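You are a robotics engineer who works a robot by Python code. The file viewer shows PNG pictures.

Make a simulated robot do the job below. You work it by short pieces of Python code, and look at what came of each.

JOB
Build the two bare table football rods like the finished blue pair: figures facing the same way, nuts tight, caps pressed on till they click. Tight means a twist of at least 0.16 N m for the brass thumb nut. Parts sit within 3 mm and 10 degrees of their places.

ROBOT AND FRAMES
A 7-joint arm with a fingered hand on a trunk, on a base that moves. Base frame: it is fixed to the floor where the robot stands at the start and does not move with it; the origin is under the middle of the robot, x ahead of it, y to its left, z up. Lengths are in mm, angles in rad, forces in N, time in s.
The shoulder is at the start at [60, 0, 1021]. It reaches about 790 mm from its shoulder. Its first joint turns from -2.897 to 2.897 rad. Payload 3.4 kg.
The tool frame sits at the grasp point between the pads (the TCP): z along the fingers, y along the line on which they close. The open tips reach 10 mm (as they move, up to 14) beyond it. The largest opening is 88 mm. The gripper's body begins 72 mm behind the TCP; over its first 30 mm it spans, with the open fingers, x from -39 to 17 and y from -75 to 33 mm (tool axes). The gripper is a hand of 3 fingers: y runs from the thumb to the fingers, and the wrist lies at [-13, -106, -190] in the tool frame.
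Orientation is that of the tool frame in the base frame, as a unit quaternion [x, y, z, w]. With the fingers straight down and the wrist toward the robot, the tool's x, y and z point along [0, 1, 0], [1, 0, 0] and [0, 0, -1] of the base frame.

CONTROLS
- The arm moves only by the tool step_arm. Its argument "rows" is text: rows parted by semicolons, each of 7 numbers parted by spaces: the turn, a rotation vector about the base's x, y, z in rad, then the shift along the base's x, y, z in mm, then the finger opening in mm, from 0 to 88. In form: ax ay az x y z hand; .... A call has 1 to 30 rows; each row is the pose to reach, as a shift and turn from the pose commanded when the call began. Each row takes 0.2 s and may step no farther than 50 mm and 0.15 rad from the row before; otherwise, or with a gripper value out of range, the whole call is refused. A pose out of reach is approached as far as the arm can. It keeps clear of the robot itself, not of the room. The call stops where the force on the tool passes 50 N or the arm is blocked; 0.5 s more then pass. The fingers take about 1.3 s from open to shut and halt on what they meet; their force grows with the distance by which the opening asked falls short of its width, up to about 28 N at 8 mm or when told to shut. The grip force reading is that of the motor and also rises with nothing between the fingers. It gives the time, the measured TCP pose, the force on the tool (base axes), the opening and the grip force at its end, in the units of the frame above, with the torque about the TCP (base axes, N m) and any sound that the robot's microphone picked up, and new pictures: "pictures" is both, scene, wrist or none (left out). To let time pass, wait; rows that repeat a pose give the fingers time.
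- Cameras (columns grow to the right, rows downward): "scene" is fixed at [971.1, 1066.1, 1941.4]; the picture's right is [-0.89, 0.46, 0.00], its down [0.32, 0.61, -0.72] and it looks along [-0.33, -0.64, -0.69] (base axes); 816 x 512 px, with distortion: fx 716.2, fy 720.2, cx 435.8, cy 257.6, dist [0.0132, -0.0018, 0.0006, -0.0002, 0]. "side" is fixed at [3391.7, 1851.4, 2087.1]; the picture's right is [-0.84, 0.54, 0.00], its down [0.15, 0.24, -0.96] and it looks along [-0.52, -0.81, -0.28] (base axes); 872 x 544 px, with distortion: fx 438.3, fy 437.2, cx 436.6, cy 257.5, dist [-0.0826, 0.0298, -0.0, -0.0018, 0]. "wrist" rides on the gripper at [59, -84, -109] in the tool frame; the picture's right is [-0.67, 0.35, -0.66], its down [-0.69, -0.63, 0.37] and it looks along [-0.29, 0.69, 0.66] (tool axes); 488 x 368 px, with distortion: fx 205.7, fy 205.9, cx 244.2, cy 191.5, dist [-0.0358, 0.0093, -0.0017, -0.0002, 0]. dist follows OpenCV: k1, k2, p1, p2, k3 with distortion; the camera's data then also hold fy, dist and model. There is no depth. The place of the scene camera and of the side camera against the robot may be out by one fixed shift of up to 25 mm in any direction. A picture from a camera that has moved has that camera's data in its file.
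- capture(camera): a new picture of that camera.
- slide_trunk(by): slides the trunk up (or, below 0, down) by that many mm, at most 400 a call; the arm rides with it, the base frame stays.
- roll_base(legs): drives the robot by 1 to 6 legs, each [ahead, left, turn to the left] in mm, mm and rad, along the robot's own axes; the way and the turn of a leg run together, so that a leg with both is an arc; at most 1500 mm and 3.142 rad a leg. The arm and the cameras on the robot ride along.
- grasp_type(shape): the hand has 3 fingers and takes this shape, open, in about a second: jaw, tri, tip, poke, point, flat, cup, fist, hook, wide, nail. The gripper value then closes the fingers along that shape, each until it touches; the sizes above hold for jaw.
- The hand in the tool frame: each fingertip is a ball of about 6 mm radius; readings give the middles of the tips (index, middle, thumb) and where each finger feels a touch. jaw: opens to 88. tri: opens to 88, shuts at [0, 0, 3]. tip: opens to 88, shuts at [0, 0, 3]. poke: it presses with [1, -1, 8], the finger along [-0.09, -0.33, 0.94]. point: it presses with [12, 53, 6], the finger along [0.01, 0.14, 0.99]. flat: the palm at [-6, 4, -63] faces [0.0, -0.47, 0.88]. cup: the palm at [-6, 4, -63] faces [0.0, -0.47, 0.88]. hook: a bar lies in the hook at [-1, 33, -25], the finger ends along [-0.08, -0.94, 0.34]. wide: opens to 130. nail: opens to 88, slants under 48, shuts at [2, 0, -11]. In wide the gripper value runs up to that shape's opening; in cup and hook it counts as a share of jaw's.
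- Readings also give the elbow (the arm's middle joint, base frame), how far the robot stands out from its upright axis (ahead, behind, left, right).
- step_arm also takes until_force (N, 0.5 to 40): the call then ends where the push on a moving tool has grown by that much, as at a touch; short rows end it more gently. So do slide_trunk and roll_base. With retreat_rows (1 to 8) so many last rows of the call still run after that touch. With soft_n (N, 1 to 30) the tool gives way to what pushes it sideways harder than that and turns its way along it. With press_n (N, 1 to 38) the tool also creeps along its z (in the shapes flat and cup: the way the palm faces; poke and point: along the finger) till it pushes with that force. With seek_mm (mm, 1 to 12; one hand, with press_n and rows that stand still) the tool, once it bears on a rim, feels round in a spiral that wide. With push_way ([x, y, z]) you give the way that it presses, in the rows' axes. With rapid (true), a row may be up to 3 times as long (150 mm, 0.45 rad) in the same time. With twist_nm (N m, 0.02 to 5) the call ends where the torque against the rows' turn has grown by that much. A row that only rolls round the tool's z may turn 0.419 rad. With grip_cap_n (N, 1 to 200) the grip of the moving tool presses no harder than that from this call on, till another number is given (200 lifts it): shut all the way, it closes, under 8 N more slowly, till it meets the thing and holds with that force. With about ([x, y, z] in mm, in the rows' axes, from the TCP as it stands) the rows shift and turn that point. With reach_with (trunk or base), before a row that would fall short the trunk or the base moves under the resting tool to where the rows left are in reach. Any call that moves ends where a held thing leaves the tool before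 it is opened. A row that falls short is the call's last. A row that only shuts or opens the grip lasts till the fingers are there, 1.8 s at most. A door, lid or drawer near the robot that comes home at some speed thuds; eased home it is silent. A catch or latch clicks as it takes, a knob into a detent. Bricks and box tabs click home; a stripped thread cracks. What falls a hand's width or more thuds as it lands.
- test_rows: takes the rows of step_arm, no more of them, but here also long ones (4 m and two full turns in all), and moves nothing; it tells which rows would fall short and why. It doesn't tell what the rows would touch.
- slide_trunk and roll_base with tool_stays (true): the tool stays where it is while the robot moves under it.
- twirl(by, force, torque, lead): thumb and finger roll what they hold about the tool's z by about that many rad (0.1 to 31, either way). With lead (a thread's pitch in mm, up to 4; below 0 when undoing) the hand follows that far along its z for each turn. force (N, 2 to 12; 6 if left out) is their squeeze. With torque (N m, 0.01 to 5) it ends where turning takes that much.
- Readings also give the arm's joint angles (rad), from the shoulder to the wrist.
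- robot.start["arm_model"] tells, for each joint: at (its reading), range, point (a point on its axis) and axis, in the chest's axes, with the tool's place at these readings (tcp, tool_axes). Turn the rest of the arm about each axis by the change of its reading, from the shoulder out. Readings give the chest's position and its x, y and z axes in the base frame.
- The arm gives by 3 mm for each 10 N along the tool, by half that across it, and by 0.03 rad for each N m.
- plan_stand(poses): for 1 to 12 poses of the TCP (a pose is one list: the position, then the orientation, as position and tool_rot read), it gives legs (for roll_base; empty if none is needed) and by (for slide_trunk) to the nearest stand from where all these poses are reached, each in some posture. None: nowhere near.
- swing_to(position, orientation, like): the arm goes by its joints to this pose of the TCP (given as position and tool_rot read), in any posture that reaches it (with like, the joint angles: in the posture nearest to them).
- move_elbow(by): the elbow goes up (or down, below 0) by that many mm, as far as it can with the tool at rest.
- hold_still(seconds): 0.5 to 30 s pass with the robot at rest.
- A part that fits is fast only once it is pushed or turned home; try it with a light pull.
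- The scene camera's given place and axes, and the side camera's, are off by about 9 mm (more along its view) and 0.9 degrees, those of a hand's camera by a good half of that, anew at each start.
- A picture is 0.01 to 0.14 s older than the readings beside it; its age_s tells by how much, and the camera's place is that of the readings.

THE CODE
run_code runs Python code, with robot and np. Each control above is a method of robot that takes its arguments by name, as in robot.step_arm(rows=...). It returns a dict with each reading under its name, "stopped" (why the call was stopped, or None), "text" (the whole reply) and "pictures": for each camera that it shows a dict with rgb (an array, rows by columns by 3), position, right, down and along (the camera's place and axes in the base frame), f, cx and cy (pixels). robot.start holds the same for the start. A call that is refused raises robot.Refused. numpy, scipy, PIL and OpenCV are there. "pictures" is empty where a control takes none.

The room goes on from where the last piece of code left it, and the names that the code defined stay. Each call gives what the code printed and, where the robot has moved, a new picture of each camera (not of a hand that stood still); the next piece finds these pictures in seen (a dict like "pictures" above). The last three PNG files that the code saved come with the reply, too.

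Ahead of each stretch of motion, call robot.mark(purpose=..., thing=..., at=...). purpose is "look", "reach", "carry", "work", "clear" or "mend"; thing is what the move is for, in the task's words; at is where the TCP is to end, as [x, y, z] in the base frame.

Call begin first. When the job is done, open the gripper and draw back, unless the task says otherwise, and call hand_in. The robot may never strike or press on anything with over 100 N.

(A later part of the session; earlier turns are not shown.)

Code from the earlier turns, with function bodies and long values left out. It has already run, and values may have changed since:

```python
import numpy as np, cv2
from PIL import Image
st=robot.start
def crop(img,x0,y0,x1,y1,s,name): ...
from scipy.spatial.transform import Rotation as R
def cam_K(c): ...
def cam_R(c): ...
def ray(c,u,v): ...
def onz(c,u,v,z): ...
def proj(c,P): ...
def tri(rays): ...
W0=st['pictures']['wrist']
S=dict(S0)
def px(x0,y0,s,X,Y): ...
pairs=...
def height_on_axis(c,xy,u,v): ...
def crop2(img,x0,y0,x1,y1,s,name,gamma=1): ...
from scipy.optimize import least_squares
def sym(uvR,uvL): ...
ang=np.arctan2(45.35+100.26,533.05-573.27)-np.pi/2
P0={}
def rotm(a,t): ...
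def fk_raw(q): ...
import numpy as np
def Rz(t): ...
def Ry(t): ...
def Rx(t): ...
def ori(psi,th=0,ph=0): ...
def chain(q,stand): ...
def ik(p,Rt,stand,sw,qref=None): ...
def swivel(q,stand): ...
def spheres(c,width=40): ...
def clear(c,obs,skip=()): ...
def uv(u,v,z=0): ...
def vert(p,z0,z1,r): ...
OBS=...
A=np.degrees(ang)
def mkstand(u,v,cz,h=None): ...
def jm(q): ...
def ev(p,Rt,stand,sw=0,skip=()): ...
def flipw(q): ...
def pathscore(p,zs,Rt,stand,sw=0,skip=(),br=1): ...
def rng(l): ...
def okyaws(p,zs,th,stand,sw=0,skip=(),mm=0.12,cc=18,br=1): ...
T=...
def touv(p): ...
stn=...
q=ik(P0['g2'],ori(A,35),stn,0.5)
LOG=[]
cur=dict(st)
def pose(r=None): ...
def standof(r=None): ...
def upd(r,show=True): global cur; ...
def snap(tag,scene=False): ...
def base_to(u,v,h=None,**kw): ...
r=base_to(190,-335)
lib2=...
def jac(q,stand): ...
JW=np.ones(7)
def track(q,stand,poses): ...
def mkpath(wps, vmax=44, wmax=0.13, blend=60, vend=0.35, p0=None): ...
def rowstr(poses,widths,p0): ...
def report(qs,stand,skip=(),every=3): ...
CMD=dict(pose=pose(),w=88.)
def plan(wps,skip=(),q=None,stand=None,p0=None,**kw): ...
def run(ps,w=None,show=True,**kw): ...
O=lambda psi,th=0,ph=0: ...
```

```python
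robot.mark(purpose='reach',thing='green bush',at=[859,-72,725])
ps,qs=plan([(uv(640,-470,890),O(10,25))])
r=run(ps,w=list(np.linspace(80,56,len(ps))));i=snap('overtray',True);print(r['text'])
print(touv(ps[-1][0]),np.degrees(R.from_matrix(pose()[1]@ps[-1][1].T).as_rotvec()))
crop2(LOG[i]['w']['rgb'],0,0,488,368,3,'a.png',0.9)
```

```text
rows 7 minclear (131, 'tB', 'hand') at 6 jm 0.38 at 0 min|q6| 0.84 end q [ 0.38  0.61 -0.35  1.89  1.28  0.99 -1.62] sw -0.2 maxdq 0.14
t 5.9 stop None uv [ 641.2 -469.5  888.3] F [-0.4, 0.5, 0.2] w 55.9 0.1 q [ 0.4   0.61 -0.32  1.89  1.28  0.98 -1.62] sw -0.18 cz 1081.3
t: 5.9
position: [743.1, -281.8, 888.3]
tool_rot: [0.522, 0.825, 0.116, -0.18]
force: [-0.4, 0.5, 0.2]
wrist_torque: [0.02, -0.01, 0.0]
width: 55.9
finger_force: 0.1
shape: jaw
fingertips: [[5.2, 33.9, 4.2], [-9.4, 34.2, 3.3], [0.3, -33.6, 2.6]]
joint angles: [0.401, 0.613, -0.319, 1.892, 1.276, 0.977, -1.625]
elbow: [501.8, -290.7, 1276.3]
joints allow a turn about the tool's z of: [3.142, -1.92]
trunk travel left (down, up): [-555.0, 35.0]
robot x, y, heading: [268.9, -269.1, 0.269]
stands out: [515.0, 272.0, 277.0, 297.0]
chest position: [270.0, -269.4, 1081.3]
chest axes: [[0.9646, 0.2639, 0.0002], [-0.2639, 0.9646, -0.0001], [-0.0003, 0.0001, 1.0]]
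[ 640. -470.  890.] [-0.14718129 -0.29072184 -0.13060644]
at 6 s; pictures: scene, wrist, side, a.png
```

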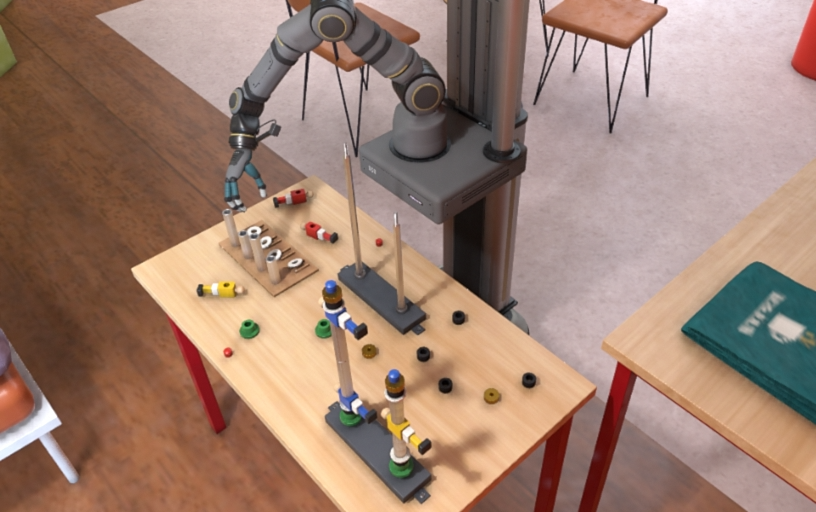

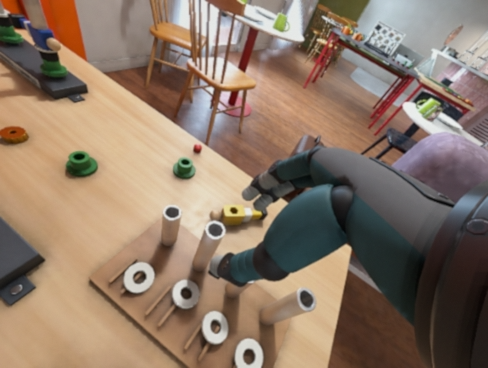

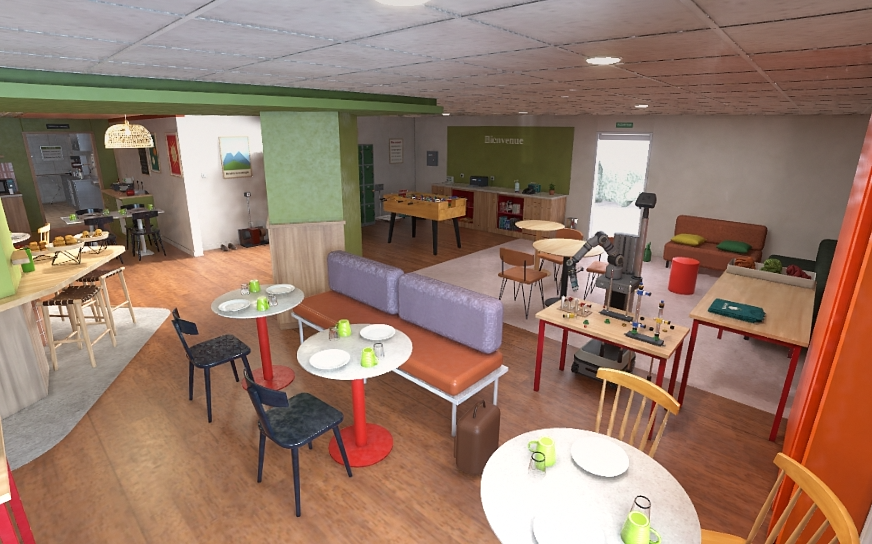

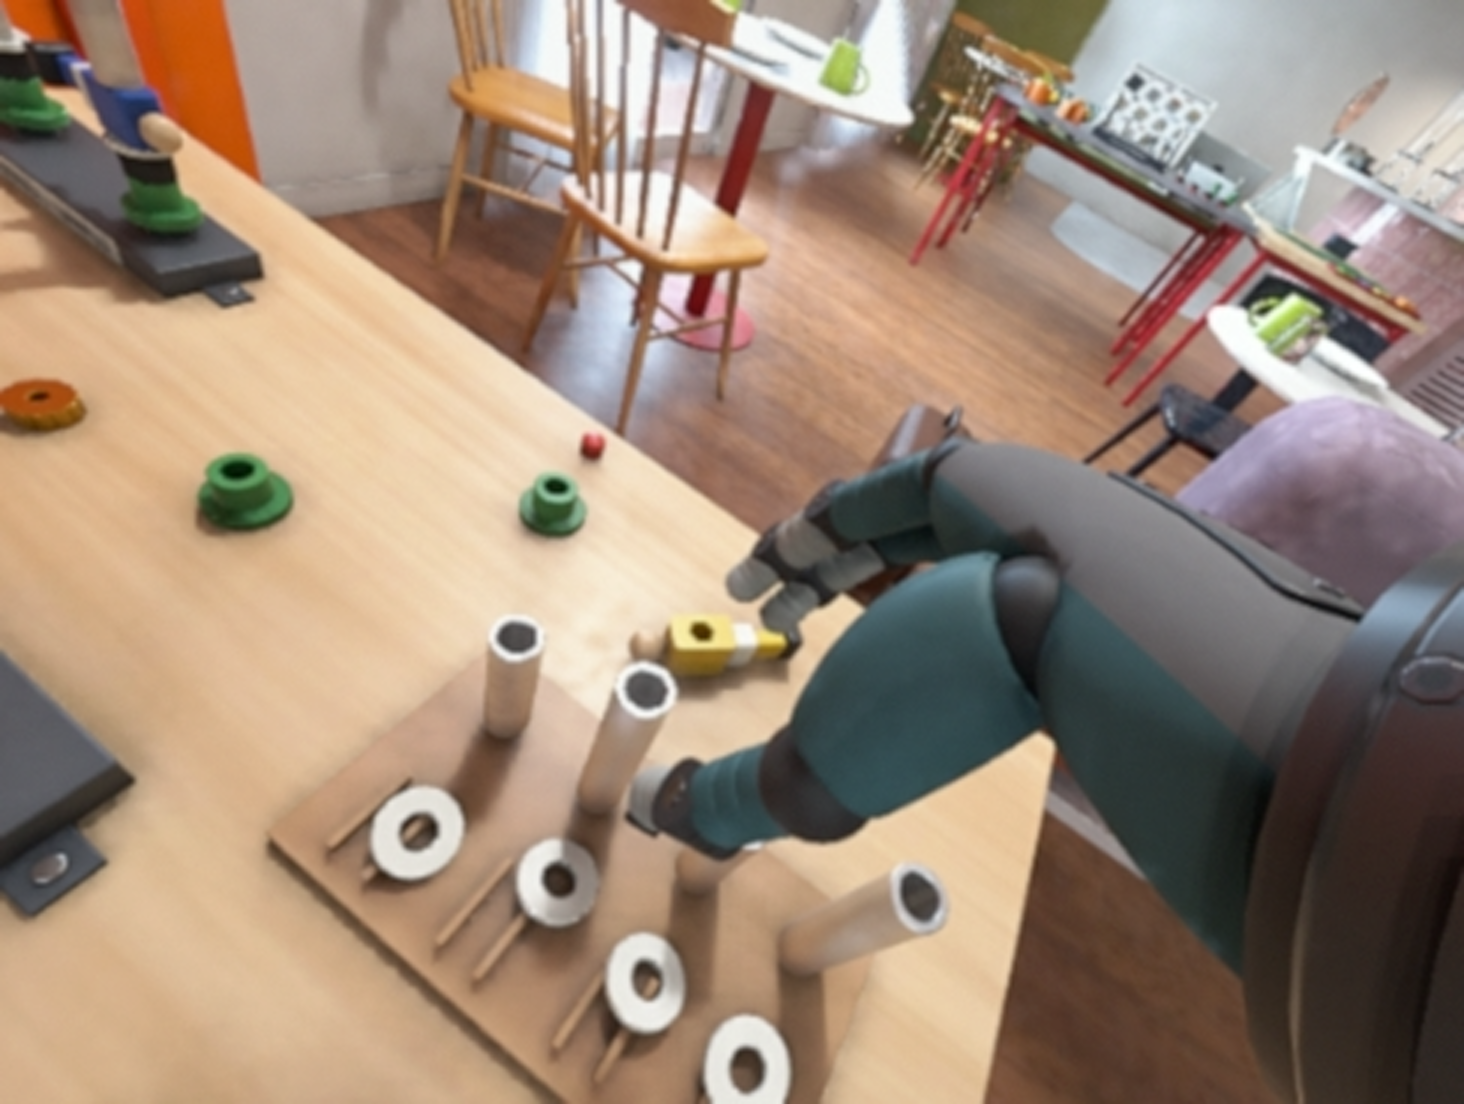

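```python
from scipy import ndimage as ndi
def blob(img,u,v,r,mode='dark',frac=0.5):
    s=8;x0=int(round(u))-r;y0=int(round(v))-r
    if x0<0 or y0<0 or x0+2*r+1>img.shape[1] or y0+2*r+1>img.shape[0]:return None
    a=cv2.resize(img[y0:y0+2*r+1,x0:x0+2*r+1].astype(np.float32),None,fx=s,fy=s,interpolation=cv2.INTER_CUBIC)
    g=a.max(2) if mode=='dark' else -(a[...,0]-a[...,1])/(a[...,0]+a[...,1]+20)*255
    cu,cv=(u-x0+.5)*s-.5,(v-y0+.5)*s-.5
    yy,xx=np.mgrid[:g.shape[0],:g.shape[1]];d=np.hypot(xx-cu,yy-cv)
    gi=np.where(d<0.45*r*s,g,1e9);j,i=np.unravel_index(gi.argmin(),g.shape)
    hi=np.percentile(g[d<r*s*0.8],70);m=g<g[j,i]+(hi-g[j,i])*frac
    lb,n=ndi.label(m);m=ndi.binary_fill_holes(lb==lb[j,i]);cy,cx=ndi.center_of_mass(m)
    return np.array([x0+(cx+.5)/s-.5,y0+(cy+.5)/s-.5]),m.sum()/s/s
def sheet(items,name,r=14,s=6,cols=8):
    tiles=[]
    for img,(u,v),lab,marks in items:
        x0=int(round(u))-r;y0=int(round(v))-r
        pad=np.pad(img,((100,100),(100,100),(0,0)));t=cv2.resize(pad[y0+100:y0+101+2*r,x0+100:x0+101+2*r],None,fx=s,fy=s,interpolation=cv2.INTER_CUBIC).copy()
        for m in marks:
            cv2.drawMarker(t,(int(round((m[0]-x0+.5)*s-.5)),int(round((m[1]-y0+.5)*s-.5))),(0,255,255),cv2.MARKER_CROSS,8,1)
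        cv2.putText(t,lab,(2,12),0,0.45,(0,0,255),1);tiles.append(t)
    while len(tiles)%cols:tiles.append(np.zeros_like(tiles[0]))
    Image.fromarray(np.vstack([np.hstack(tiles[i:i+cols]) for i in range(0,len(tiles),cols)])).save(name)
man={0:{k2:pairs[k][1] for k,k2 in [('cap1','cap1'),('cap2','cap2'),('green1top','g1'),('green2top','g2'),('nut1top','n1'),('red1hole','r1'),('tubeA','tA'),('tubeB','tB'),('tubeC','tC'),('tubeD','tD')]},
 2:{k:px(0,30,4,*v) for k,v in dict(g1=(78,72),g2=(492,212),cap2=(537,174),tA=(470,352),tB=(595,413),tC=(667,538),tD=(785,599),y=(643,402),r1=(283,757),r2=(473,1078)).items()},
 3:{k:px(0,0,3,*v) for k,v in dict(g1=(237,469),g2=(556,487),cap2=(592,445),tA=(517,636),tB=(645,688),tD=(919,896),y=(702,631),n1=(39,397)).items()}}
man[1]={k:tuple(proj(LOG[1]['w'],tri([ray(W0,*v),ray(S,*proj(S,P0[k])[0])])[0])[0]+ (np.array(v)-proj(W0,tri([ray(W0,*v),ray(S,*proj(S,P0[k])[0])])[0])[0])) for k,v in man[0].items()}
man['S']={k:tuple(proj(S,P0[k])[0]) for k in ['cap1','cap2','g1','g2','n1','r1','r2','y','tA','tB','tC','tD']}
OBSV={};items=[]
for vi,d in man.items():
    img=S['rgb'] if vi=='S' else LOG[vi]['w']['rgb']
    for k,(u,v) in d.items():
        rr={0:4,1:4,2:7,3:9,'S':5}[vi]
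        if k[:3]=='cap':rr=8
        b=blob(img,u,v,rr,'red' if k[:3]=='cap' else 'dark')
        if b is None:continue
        OBSV[(vi,k)]=b[0];items.append((img,b[0],f'{vi} {k}',[b[0]]))
sheet(items,'a.png',r=11,s=6,cols=10)
```

```text
at 6 s; pictures: a.png
```

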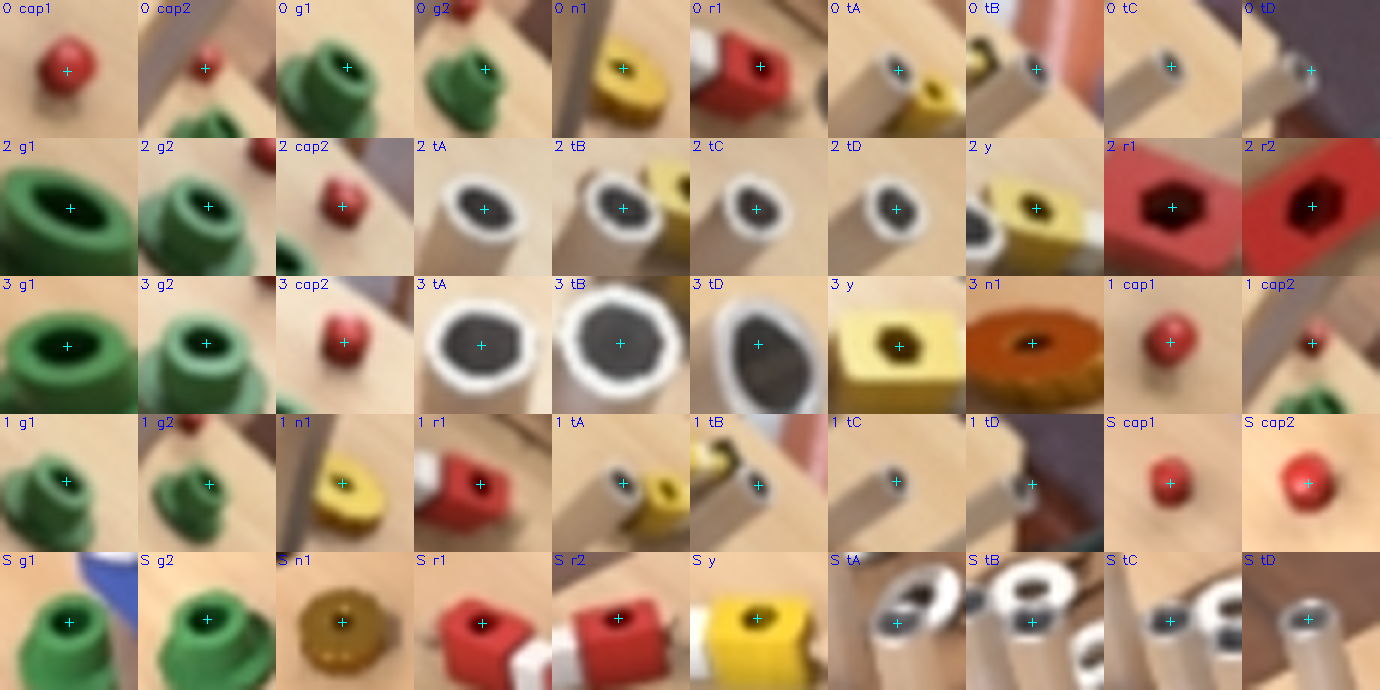

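```python
for k in [(0,'tD'),(1,'tD'),(0,'cap1'),(3,'tD')]:OBSV.pop(k,None)
OBSV[(3,'tD')]=blob(LOG[3]['w']['rgb'],*px(0,0,3,919,896),14)[0]
CAL=dict(w=np.zeros(6),s=np.zeros(6))
def adj(c,d):
    c2=dict(c);Rc=cam_R(c);u_,_,v_=np.linalg.svd(Rc);Rc=u_@v_
    c2['position']=np.array(c['position'])+Rc.T@d[:3];Rn=R.from_rotvec(d[3:]).as_matrix().T@Rc
    c2['right'],c2['down'],c2['along']=Rn;return c2
def WC(i):return adj(LOG[i]['w'],CAL['w'])
def SC():return adj(S,CAL['s'])
def fproj(c,P):
    X=(np.atleast_2d(P)-c['position'])@cam_R(c).T;x=X[:,0]/X[:,2];y=X[:,1]/X[:,2];k1,k2,p1,p2,k3=c['dist'];r2=x*x+y*y;f=1+k1*r2+k2*r2*r2
    return np.c_[c['f']*(x*f+2*p1*x*y+p2*(r2+2*x*x))+c['cx'],c['fy']*(y*f+p1*(r2+2*y*y)+2*p2*x*y)+c['cy']]
sift=cv2.SIFT_create(contrastThreshold=0.02)
handmask=np.full((368,488),255,np.uint8)
cv2.fillPoly(handmask,[np.array([[185,315],[195,250],[235,170],[310,135],[488,170],[488,368],[400,368],[330,260],[260,300]])],0)
def feats(i):
    if 'kp' not in LOG[i]:
        g=cv2.resize(cv2.cvtColor(LOG[i]['w']['rgb'],cv2.COLOR_RGB2GRAY),None,fx=2,fy=2,interpolation=cv2.INTER_CUBIC)
        kp,de=sift.detectAndCompute(g,cv2.resize(handmask,None,fx=2,fy=2));LOG[i]['kp']=((np.array([k.pt for k in kp])-0.25+.5)/2-.5,de)
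    return LOG[i]['kp']
def matches(i,j):
    a,da=feats(i);b,db=feats(j);m=cv2.BFMatcher().knnMatch(da,db,k=2);out=[]
    for x,y in m:
        if x.distance<0.75*y.distance:out.append((a[x.queryIdx],b[x.trainIdx]))
    return np.array(out)
def normpts(c,uvs):
    p=cv2.undistortPoints(np.array(uvs,float)[:,None],cam_K(c),np.array(c['dist']))[:,0];d=np.c_[p,np.ones(len(p))];return d/np.linalg.norm(d,axis=1)[:,None]
def epi(ci,cj,ni,nj):
    a=ni@cam_R(ci);b=nj@cam_R(cj);t=cj['position']-ci['position'];t=t/np.linalg.norm(t)
    ca=np.cross(t,a);cb=np.cross(t,b)
    return np.sum(ca*b,1)/np.sqrt(np.sum(ca*ca,1)+np.sum(cb*cb,1))*205
MT={}
def addmatch(i,j,thr=4):
    m=matches(i,j)
    if len(m)<5:return
    ni,nj=normpts(LOG[i]['w'],m[:,0]),normpts(LOG[j]['w'],m[:,1]);e=epi(WC(i),WC(j),ni,nj);k=np.abs(e)<thr
    if k.sum()>=5:MT[(i,j)]=(ni[k],nj[k]);print(i,j,len(m),k.sum(),np.round(np.median(e[k]),2),np.round(np.std(e[k]),2))
for i in range(4):
    for j in range(i+1,4):addmatch(i,j)
PTS={}
def BA(show=True,extra=None):
    names=sorted({k for _,k in OBSV if sum(1 for (_,kk) in OBSV if kk==k)>1});views=sorted({v for v,_ in OBSV if v!='S'}|{v for ij in MT for v in ij})
    X0=[tri([ray(SC() if v=='S' else WC(v),*o) for (v,kk),o in OBSV.items() if kk==k])[0] for k in names]
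    x0=np.r_[CAL['w'],CAL['s'],np.zeros(6*len(views)),np.ravel(X0)];nv=len(views)
    grp={v:([names.index(k) for (vv,k) in OBSV if vv==v and k in names],np.array([o for (vv,k),o in OBSV.items() if vv==v and k in names])) for v in views+['S']}
    def f(x,det=False):
        cams={v:adj(adj(LOG[v]['w'],x[:6]),x[12+6*n:18+6*n]) for n,v in enumerate(views)};cams['S']=adj(S,x[6:12]);X=x[12+6*nv:].reshape(-1,3)
        res=[x[:6]/np.array([3,3,5,.007,.007,.007]),x[6:12]/np.array([15,15,20,.012,.012,.012]),(x[12:12+6*nv].reshape(-1,6)/np.array([.3,.3,.3,.001,.001,.001])).ravel()];dd={}
        for v,(ix,o) in grp.items():
            if len(ix):
                e=fproj(cams[v],X[ix])-o;dd[v]=e;sg=np.array([0.8 if names[k][:3]=='cap' else 0.25 for k in ix]);res.append((e/sg[:,None]).ravel())
        for (i,j),(ni,nj) in MT.items():res.append(epi(cams[i],cams[j],ni,nj)/0.35)
        if extra:res.append(extra(x,dict(zip(names,X))))
        return dd if det else np.concatenate(res)
    r=least_squares(f,x0,loss='soft_l1',x_scale='jac');x=r.x;CAL['w']=x[:6];CAL['s']=x[6:12]
    cov=np.linalg.inv(r.jac.T@r.jac);sd=np.sqrt(np.diag(cov))
    for n,v in enumerate(views):LOG[v]['dv']=x[12+6*n:18+6*n]
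    print('wrist',x[:3].round(2),np.degrees(x[3:6]).round(2),'sd',sd[:3].round(2),np.degrees(sd[3:6]).round(2));print('scene',x[6:9].round(1),np.degrees(x[9:12]).round(2))
    print({v:round(float(np.sqrt((e**2).mean())),2) for v,e in f(x,True).items()})
    for n,k in enumerate(names):
        PTS[k]=x[12+6*nv+3*n:15+6*nv+3*n]
        if show:print(k,touv(PTS[k]),sd[12+6*nv+3*n:15+6*nv+3*n].round(1))
BA()
```

```text
0 1 359 344 0.05 0.42
0 2 70 53 0.08 0.51
0 3 34 21 -0.25 1.11
1 2 86 74 -0.3 0.79
1 3 19 14 -0.18 1.39
2 3 105 87 0.14 0.63
wrist [ 1.88 -1.3   0.02] [-0.44  0.52 -0.17] sd [1.93 2.88 2.32] [0.15 0.15 0.11]
scene [-9.8  3.6 26.5] [0.04 0.26 0.86]
{0: 0.09, 1: 0.1, 2: 0.09, 3: 0.1, 'S': 0.08}
cap1 [ 407.8 -323.4  708.4] [3.3 2.7 3.4]
cap2 [ 870.1 -281.2  708.4] [2.6 2.7 3. ]
g1 [ 680.  -188.8  727.2] [2.4 2.1 2.4]
g2 [ 802.1 -303.8  727.7] [2.4 2.4 2.6]
n1 [648.5 -72.1 713.2] [2.4 1.8 2.4]
r1 [ 505.1 -467.   732.1] [2.9 2.5 2.6]
r2 [ 451.4 -603.   733.8] [3.2 2.8 3.3]
tA [ 674.2 -387.3  784.2] [2.6 2.3 2.5]
tB [ 673.8 -447.2  814. ] [2.7 2.4 2.5]
tC [ 672.7 -506.8  784.7] [2.8 2.6 2.7]
tD [ 672.2 -566.4  814.6] [2.9 2.6 2.8]
y [ 773.3 -436.8  732.3] [2.6 2.6 2.8]
at 6 s; pictures: none, as the robot has not moved
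```

```python
for k in ['tA','tB','tC','tD']:OBS[k]=vert(PTS[k],705,PTS[k][2]-6,11)
g=PTS['g2']
ps,qs=plan([(uv(765,-340,860),O(10,33)),(np.r_[g[:2],775],O(10,35))])
r=run(ps,w=50);i=snap('aboveg2',True);print(r['fingertips'])
print(touv(ps[-1][0]),np.degrees(R.from_matrix(pose()[1]@ps[-1][1].T).as_rotvec()))
def overlay(i,pts,box=None,s=4,name='a.png',circ=(),cam=None,img=None,gamma=0.9):
    c=cam or WC(i);img=LOG[i]['w']['rgb'] if img is None else img;x0,y0,x1,y1=box or (0,0,img.shape[1],img.shape[0])
    a=((img[y0:y1,x0:x1]/255.)**gamma*255).astype(np.uint8);t=cv2.resize(a,None,fx=s,fy=s,interpolation=cv2.INTER_CUBIC).copy()
    f=lambda P:(fproj(c,P)-[x0,y0]+.5)*s-.5
    for P in pts:cv2.drawMarker(t,tuple(int(round(x)) for x in f(P)[0]),(0,255,255),cv2.MARKER_CROSS,10,1)
    for cc in circ:
        ce,n,rad=cc[:3];n=np.array(n,float);n/=np.linalg.norm(n);e1=np.cross(n,[1,0.1,0]);e1/=np.linalg.norm(e1);e2=np.cross(n,e1);th=np.linspace(0,2*np.pi,48,endpoint=False)
        for a_ in f(ce+rad*(np.outer(np.cos(th),e1)+np.outer(np.sin(th),e2))):cv2.circle(t,(int(round(a_[0])),int(round(a_[1]))),1,(255,0,255),-1)
    Image.fromarray(t).save(name)
def tips(r=None):
    p,Rm=pose(r);return p+np.array((r or cur)['fingertips'])@Rm.T
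tp=tips();c=WC(i)
overlay(i,list(tp)+[g],(130,130,330,330),5,circ=[(t,t-c['position'],6) for t in tp])
```

```text
rows 8 minclear (66, 'tB', 'wrist') at 7 jm 0.7 at 0 min|q6| 0.78 end q [ 0.16  1.22 -0.09  1.23  1.46  0.78 -1.31] sw -0.09 maxdq 0.13
t 8.0 stop None uv [ 801.6 -303.3  774.7] F [0.3, 0.0, -0.2] w 50.6 0.0 q [ 0.16  1.23 -0.1   1.22  1.46  0.78 -1.3 ] sw -0.1 cz 1083.2
[[4.9, 29.7, 3.8], [-9.3, 31.1, 3.2], [-0.2, -31.7, 3.9]]
[ 802.1 -303.8  775. ] [-0.33749178  0.11476297  0.32127694]
at 8 s; pictures: scene, wrist, side, a.png
```

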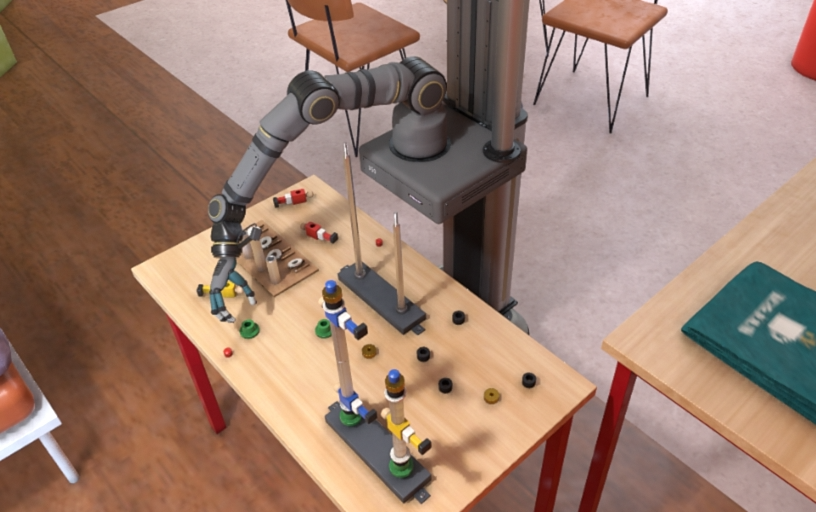

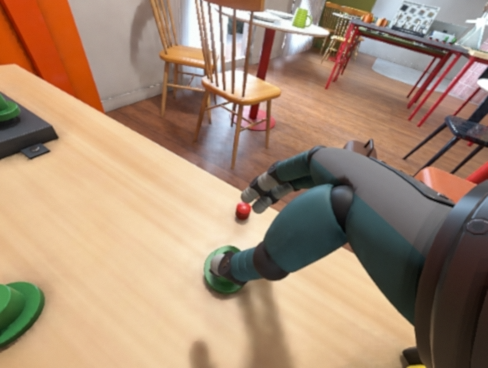

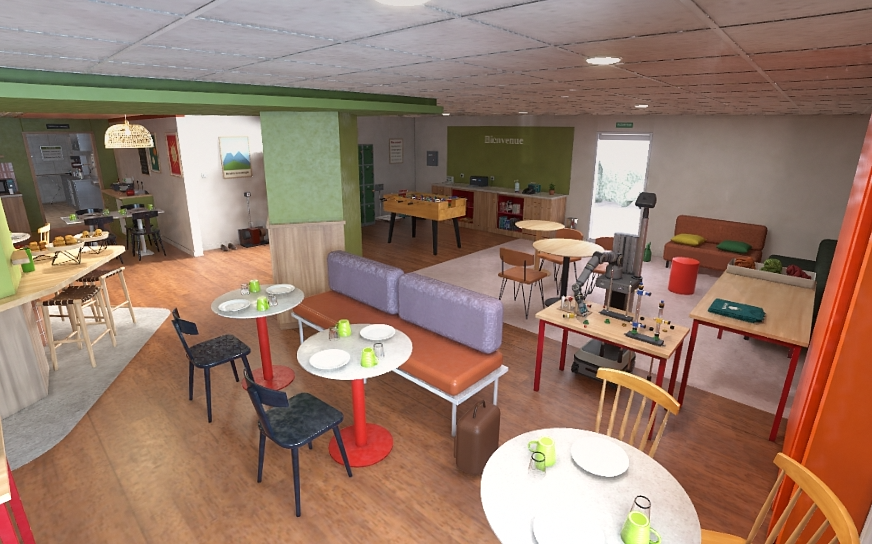

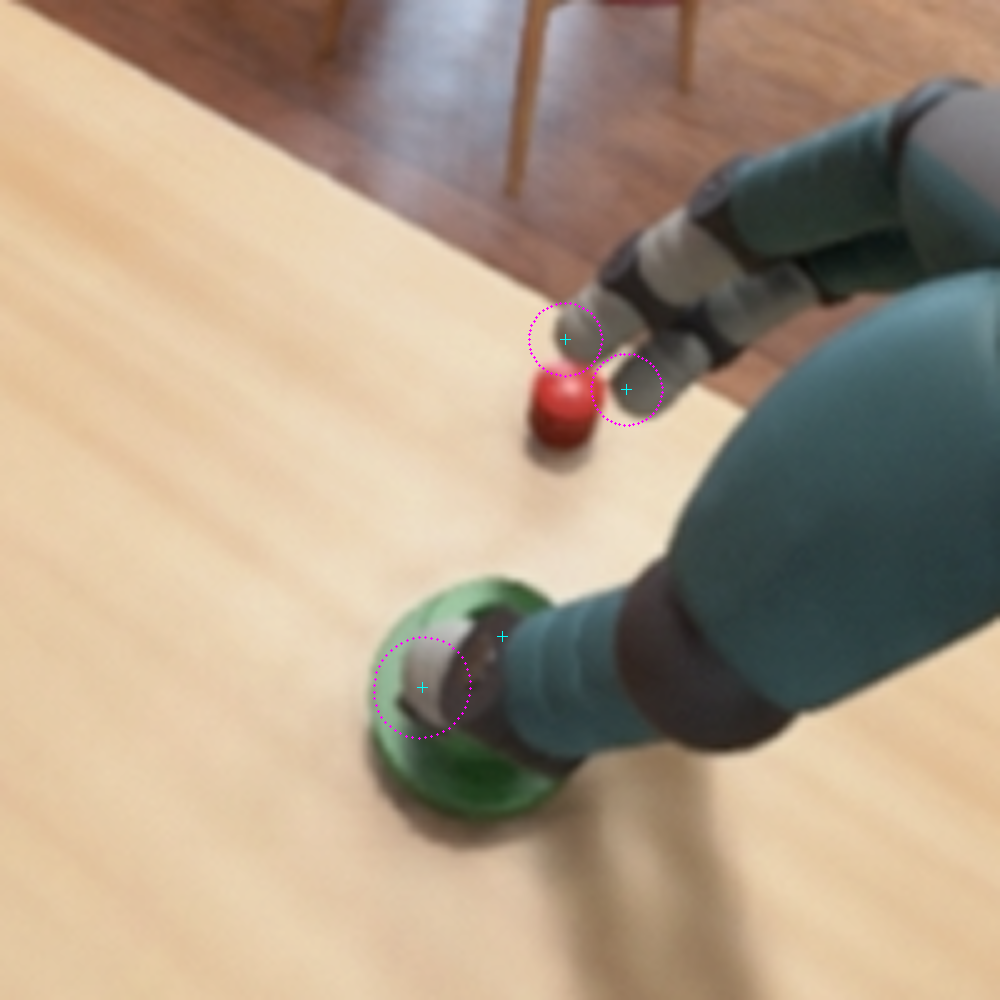

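```python
ims_=[]
for i in (0,2,3,4):
    tp=tips(LOG[i]['r']);c=WC(i);row=[]
    for t in (tp[:2].mean(0),tp[2]):
        u,v=fproj(c,t)[0].round().astype(int)
        overlay(i,list(tp),(u-20,v-20,u+25,v+15),10,'t.png',circ=[(t,t-c['position'],6) for t in tp],gamma=0.7);row.append(np.array(Image.open('t.png')))
    ims_.append(np.hstack(row));print(i,fproj(c,tp).round(1).tolist())
Image.fromarray(np.vstack(ims_)).save('a.png')
ims_=[]
for i in (0,3,4):
    tp=tips(LOG[i]['r']);c=SC();u,v=fproj(c,tp.mean(0))[0].round().astype(int)
    overlay(i,list(tp),(u-28,v-35,u+32,v+20),8,'t.png',cam=c,img=LOG[i]['s']['rgb'],gamma=0.7);ims_.append(np.array(Image.open('t.png')))
Image.fromarray(np.hstack(ims_)).save('b.png')
import os;os.remove('t.png')
```

```text
0 [[252.5, 181.4], [262.5, 192.3], [202.2, 296.4]]
2 [[252.7, 182.6], [262.6, 193.5], [202.9, 297.3]]
3 [[243.7, 194.9], [255.9, 205.9], [212.7, 270.2]]
4 [[242.6, 197.4], [254.9, 207.4], [214.0, 266.9]]
at 8 s; pictures: a.png, b.png
```

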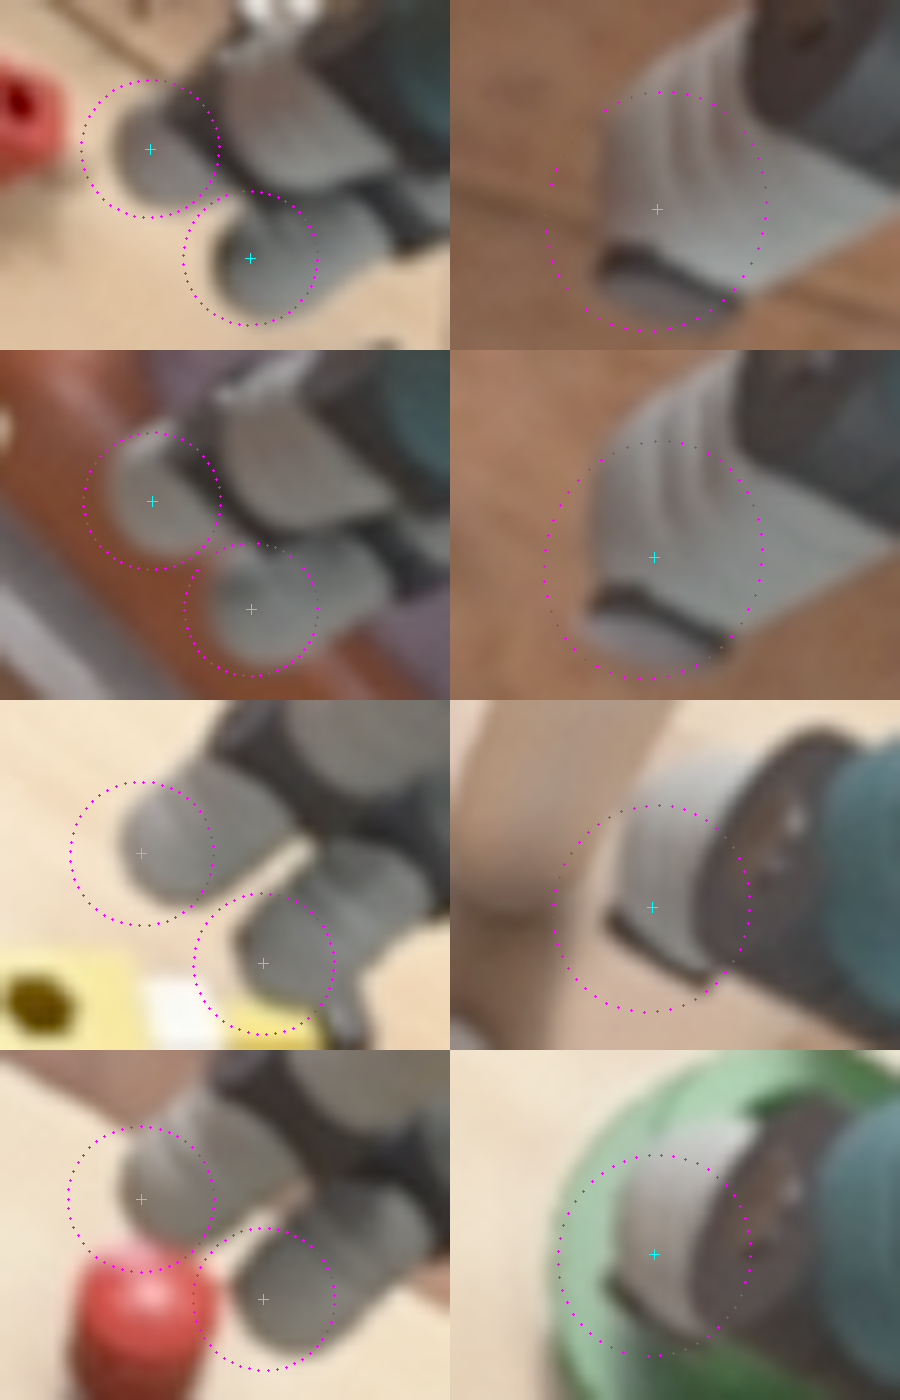

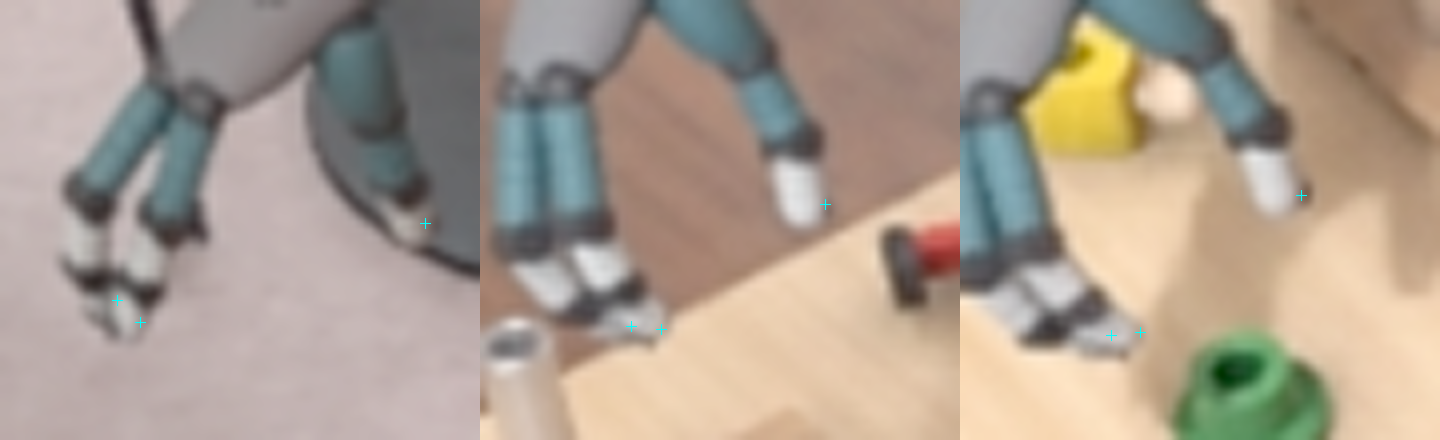

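```python
TIPOBS=[]
for i,ds in {0:[(1.8,.8),(2,.6)],2:[(1.4,-.1),(1.7,.1)],3:[(3.7,-.8),(3.2,-1.3)],4:[(3.7,-1.1),(3.2,-.6)]}.items():
    tp=tips(LOG[i]['r'])
    for k,d in enumerate(ds):TIPOBS.append((i,tp[k],fproj(WC(i),tp[k])[0]+d,2.5))
for i,k,d in [(0,2,(-1.6,.6)),(0,0,(-1.9,0)),(0,1,(-1.6,1.5)),(3,2,(-3.1,.5)),(4,2,(-3.2,.2)),(4,0,(-2.5,.7))]:
    tp=tips(LOG[i]['r']);TIPOBS.append(('S',tp[k],fproj(SC(),tp[k])[0]+d,1.0))
lib3=r'''
def basis(n):
    n=np.array(n,float);n=n/np.linalg.norm(n);e1=np.cross([0,1,0.] if abs(n[1])<0.9 else [1.,0,0],n);e1/=np.linalg.norm(e1);return e1,np.cross(n,e1),n
def circ3(ce,n,rad,th):
    e1,e2,n=basis(n);return ce+rad*(np.outer(np.cos(th),e1)+np.outer(np.sin(th),e2))
def findedge(img,p,nrm,rs=2.5,minc=12,pol=0):
    t=np.arange(-rs-0.75,rs+0.76,0.125);out=[];g=img.astype(np.float32)
    xs=p[:,0,None]+nrm[:,0,None]*t;ys=p[:,1,None]+nrm[:,1,None]*t
    a=np.stack([ndi.map_coordinates(g[...,k],[ys,xs],order=3,mode='nearest') for k in range(3)],-1)
    d=a[:,8:]-a[:,:-8];m=np.linalg.norm(d,axis=2);tt=t[4:-4]
    if pol:m=m*(np.sign(d.sum(2))==pol)
    ok=np.zeros(len(p),bool);o=p.copy()
    for k in range(len(p)):
        mk=m[k]*np.exp(-0.5*(tt/(1.5*rs))**2);j=mk.argmax()
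        if 1<j<len(tt)-2 and m[k,j]>minc and 1<p[k,0]<img.shape[1]-2 and 1<p[k,1]<img.shape[0]-2:
            lo,hi=j,j
            while lo>0 and m[k,lo-1]>0.7*m[k,j] and j-lo<10:lo-=1
            while hi<len(tt)-1 and m[k,hi+1]>0.7*m[k,j] and hi-j<10:hi+=1
            w=m[k,lo:hi+1]-0.7*m[k,j];o[k]=p[k]+nrm[k]*(w@tt[lo:hi+1])/w.sum();ok[k]=True
    return o,ok
def handcaps(r):
    # rough capsules of the fingers in the base frame, for occlusion
    p,Rm=pose(r);ft=np.array(r['fingertips']);T=lambda v:p+Rm@np.array(v,float);out=[]
    out.append((T(ft[2]),T(ft[2]+[-1,-6,-18]),8.5));out.append((T(ft[2]+[-1,-6,-18]),T([-5,-45,-85]),13))
    for k in (0,1):out.append((T(ft[k]+[0,1,-1]),T(ft[k]+[0,15,-22]),7.5))
    return out
def occluded(c,P,caps):
    o=np.array(c['position']);occ=np.zeros(len(P),bool)
    for a,b,rad in caps:
        for t in np.linspace(0,1,10):
            s=a+(b-a)*t;d=P-o;L=np.linalg.norm(d,axis=1);dn=d/L[:,None];al=dn@(s-o)
            occ|=(np.linalg.norm(s-o-al[:,None]*dn,axis=1)<rad)&(al<L+3)
    return occ
def sample(model,x,c,img,caps=(),rs=2.5):
    # model(x,campos) -> list of (points, tangents, polarity); returns observations
    obs=[]
    for P,Tn,pol in model(x,np.array(c['position'])):
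        p=fproj(c,P);tn=fproj(c,P+0.05*Tn)-p;tn/=np.linalg.norm(tn,axis=1)[:,None]+1e-12;nr=np.c_[tn[:,1],-tn[:,0]]
        o,ok=findedge(img,p,nr,rs,pol=pol);ok&=~occluded(c,P,caps);obs.append((o,nr,ok))
    return obs
def eres(model,x,c,obs):
    return np.concatenate([np.sum((fproj(c,P)-o)*nr,1)[ok] for (P,Tn,pol),(o,nr,ok) in zip(model(x,np.array(c['position'])),obs)])
def arc(ce,n,rad,cam,part='all',N=36,pol=0,half=80):
    e1,e2,n=basis(n);d=cam-ce;a0=np.arctan2(d@e2,d@e1);h=np.radians(half)
    th={'all':np.linspace(0,2*np.pi,N,endpoint=False),'near':np.linspace(-h,h,N//2),'far':np.linspace(np.pi-h,np.pi+h,N//2)}[part]+a0
    return circ3(ce,n,rad,th),circ3(0,n,1,th+np.pi/2),pol
def sides(a,b,rad,cam,N=10):
    n=(b-a)/np.linalg.norm(b-a);P=a+np.outer(np.linspace(0,1,N),b-a);d=cam-a;d=d-n*(d@n);L=np.linalg.norm(d);d/=L;s=np.cross(n,d);k=rad/L
    return [(P+rad*(k*d+sg*np.sqrt(1-k*k)*s),np.tile(n,(N,1)),0) for sg in (1,-1)]
def fit(model,x0,views,sig,rs=(4,2.5,1.5),show='a.png',R_=None,s=None,verbose=True):
    # views: list of (cam,img,caps); sig: prior sd for each parameter
    x=np.array(x0,float);x0=x.copy();sig=np.array(sig,float)
    for r_ in rs:
        ob=[sample(model,x,c,img,caps,r_) for c,img,caps in views]
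        f=lambda x:np.concatenate([eres(model,x,c,o)/0.3 for (c,_,_),o in zip(views,ob)]+[(x-x0)/sig])
        r=least_squares(f,x,loss='cauchy',f_scale=max(1,r_/1.5),x_scale=sig);x=r.x
    sd=np.sqrt(np.diag(np.linalg.pinv(r.jac.T@r.jac)))
    if verbose:print(' fit rms',[round(float(np.median(np.abs(eres(model,x,c,o))))*1.48,2) for (c,_,_),o in zip(views,ob)],'sd',sd.round(2))
    if show:
        tiles=[]
        for (c,img,_),o in zip(views,ob):
            P=np.vstack([fproj(c,m[0]) for m in model(x,np.array(c['position']))]);ce=(P.min(0)+P.max(0))/2;rr=R_ or int(max(np.ptp(P,axis=0))/2+10);ss=max(1,int(560/(2*rr+1)))
            x0_,y0_=int(ce[0])-rr,int(ce[1])-rr;pad=np.pad(img,((400,400),(400,400),(0,0)));a=pad[y0_+400:y0_+401+2*rr,x0_+400:x0_+401+2*rr]
            t=cv2.resize(((a/255.)**0.75*255).astype(np.uint8),(560,560),interpolation=cv2.INTER_CUBIC).copy();ss=560/(2*rr+1)
            for q_ in P:cv2.circle(t,tuple(int(round(z)) for z in (q_-[x0_,y0_]+.5)*ss-.5),1,(255,0,255),-1)
            for oo,_,ok in o:
                for q_ in oo[ok]:cv2.circle(t,tuple(int(round(z)) for z in (q_-[x0_,y0_]+.5)*ss-.5),1,(0,255,255),-1)
            tiles.append(t)
        while len(tiles)>3 and len(tiles)%3:tiles.append(np.zeros_like(t))
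        Image.fromarray(np.vstack([np.hstack(tiles[k:k+3]) for k in range(0,len(tiles),3)])).save(show)
    return x,ob
def WV(i):return (WC(i),LOG[i]['w']['rgb'],handcaps(LOG[i]['r']))
def SV(i=None):return (SC(),S['rgb'] if i is None else LOG[i]['s']['rgb'],())
Z=np.array([0,0,1.])
'''
open('lib3.py','w').write(lib3);exec(lib3)
OBSV[(4,'cap2')]=blob(LOG[4]['w']['rgb'],243,211,16,'red')[0]
for j in range(4):addmatch(j,4)
def tipres(x,X):
    return np.concatenate([(fproj(adj(S,x[6:12]) if v=='S' else adj(LOG[v]['w'],x[:6]),P)[0]-o)/sg for v,P,o,sg in TIPOBS])
BA(extra=tipres)
def bushm(x,cam):
    c=x[:3];n=Z;rb,ro,rf,hb,hf=x[3:8]
    return [arc(c,n,rb,cam,N=20),arc(c,n,ro,cam,'far',N=20,half=50),arc(c-n*hb,n,rf,cam,'all',N=2)[:0] or arc(c-n*(hb+hf),n,rf,cam,'near',half=75),arc(c-n*hb,n,rf,cam,'far',half=88)]
x,_=fit(bushm,np.r_[PTS['g2'],7,12,21,18,6],[WV(2),WV(3),WV(4),SV()],[3,3,3,1,1,2,3,3]);print(touv(x[:3]),x[3:].round(2))
x,_=fit(bushm,np.r_[PTS['g1'],7,12,21,18,6],[WV(0),WV(2),WV(3),WV(4),SV()],[3,3,3,1,1,2,3,3],show='b.png');print(touv(x[:3]),x[3:].round(2))
```

```text
0 4 36 12 0.07 1.44
1 4 44 22 0.13 1.33
2 4 71 32 0.17 1.03
3 4 155 125 0.07 0.9
wrist [-0.81 -1.11 -2.7 ] [-0.55  0.57 -0.2 ] sd [0.74 0.8  1.12] [0.09 0.1  0.08]
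scene [-6.4  2.6 28.2] [0.04 0.26 0.86]
{0: 0.1, 1: 0.1, 2: 0.07, 3: 0.12, 4: 0.16, 'S': 0.09}
cap1 [ 404.6 -321.3  709.2] [1.8 1.9 2.7]
cap2 [ 866.  -279.8  708.4] [1.4 1.3 1.7]
g1 [ 676.3 -187.4  727.5] [0.9 0.9 1. ]
g2 [ 798.3 -302.3  727.9] [1.  1.  1.1]
n1 [644.8 -70.9 713.5] [0.9 0.9 1. ]
r1 [ 501.8 -465.   732.5] [1.  0.9 1.2]
r2 [ 448.  -600.8  734.4] [1.1 1.1 2.1]
tA [ 670.6 -385.5  784.5] [0.9 0.9 1.1]
tB [ 670.3 -445.3  814.3] [0.9 0.9 1.1]
tC [ 669.  -504.8  785.1] [1.1 1.  1.2]
tD [ 668.6 -564.7  815.1] [1.1 0.9 1.3]
y [ 769.6 -435.1  732.6] [1.  1.  1.3]
 fit rms [0.26, 0.18, 0.3, 0.23] sd [0.1  0.11 0.2  0.11 0.22 0.17 0.5  0.71]
[ 798.2 -302.4  728.4] [ 7.24 12.02 21.26 16.96  8.7 ]
 fit rms [0.31, 0.34, 0.26, 1.13, 0.18] sd [0.1  0.11 0.16 0.12 0.24 0.19 0.39 0.6 ]
[ 675.9 -187.4  727.8] [ 7.38 12.71 21.05 17.92  8.28]
at 8 s; pictures: a.png, b.png
```

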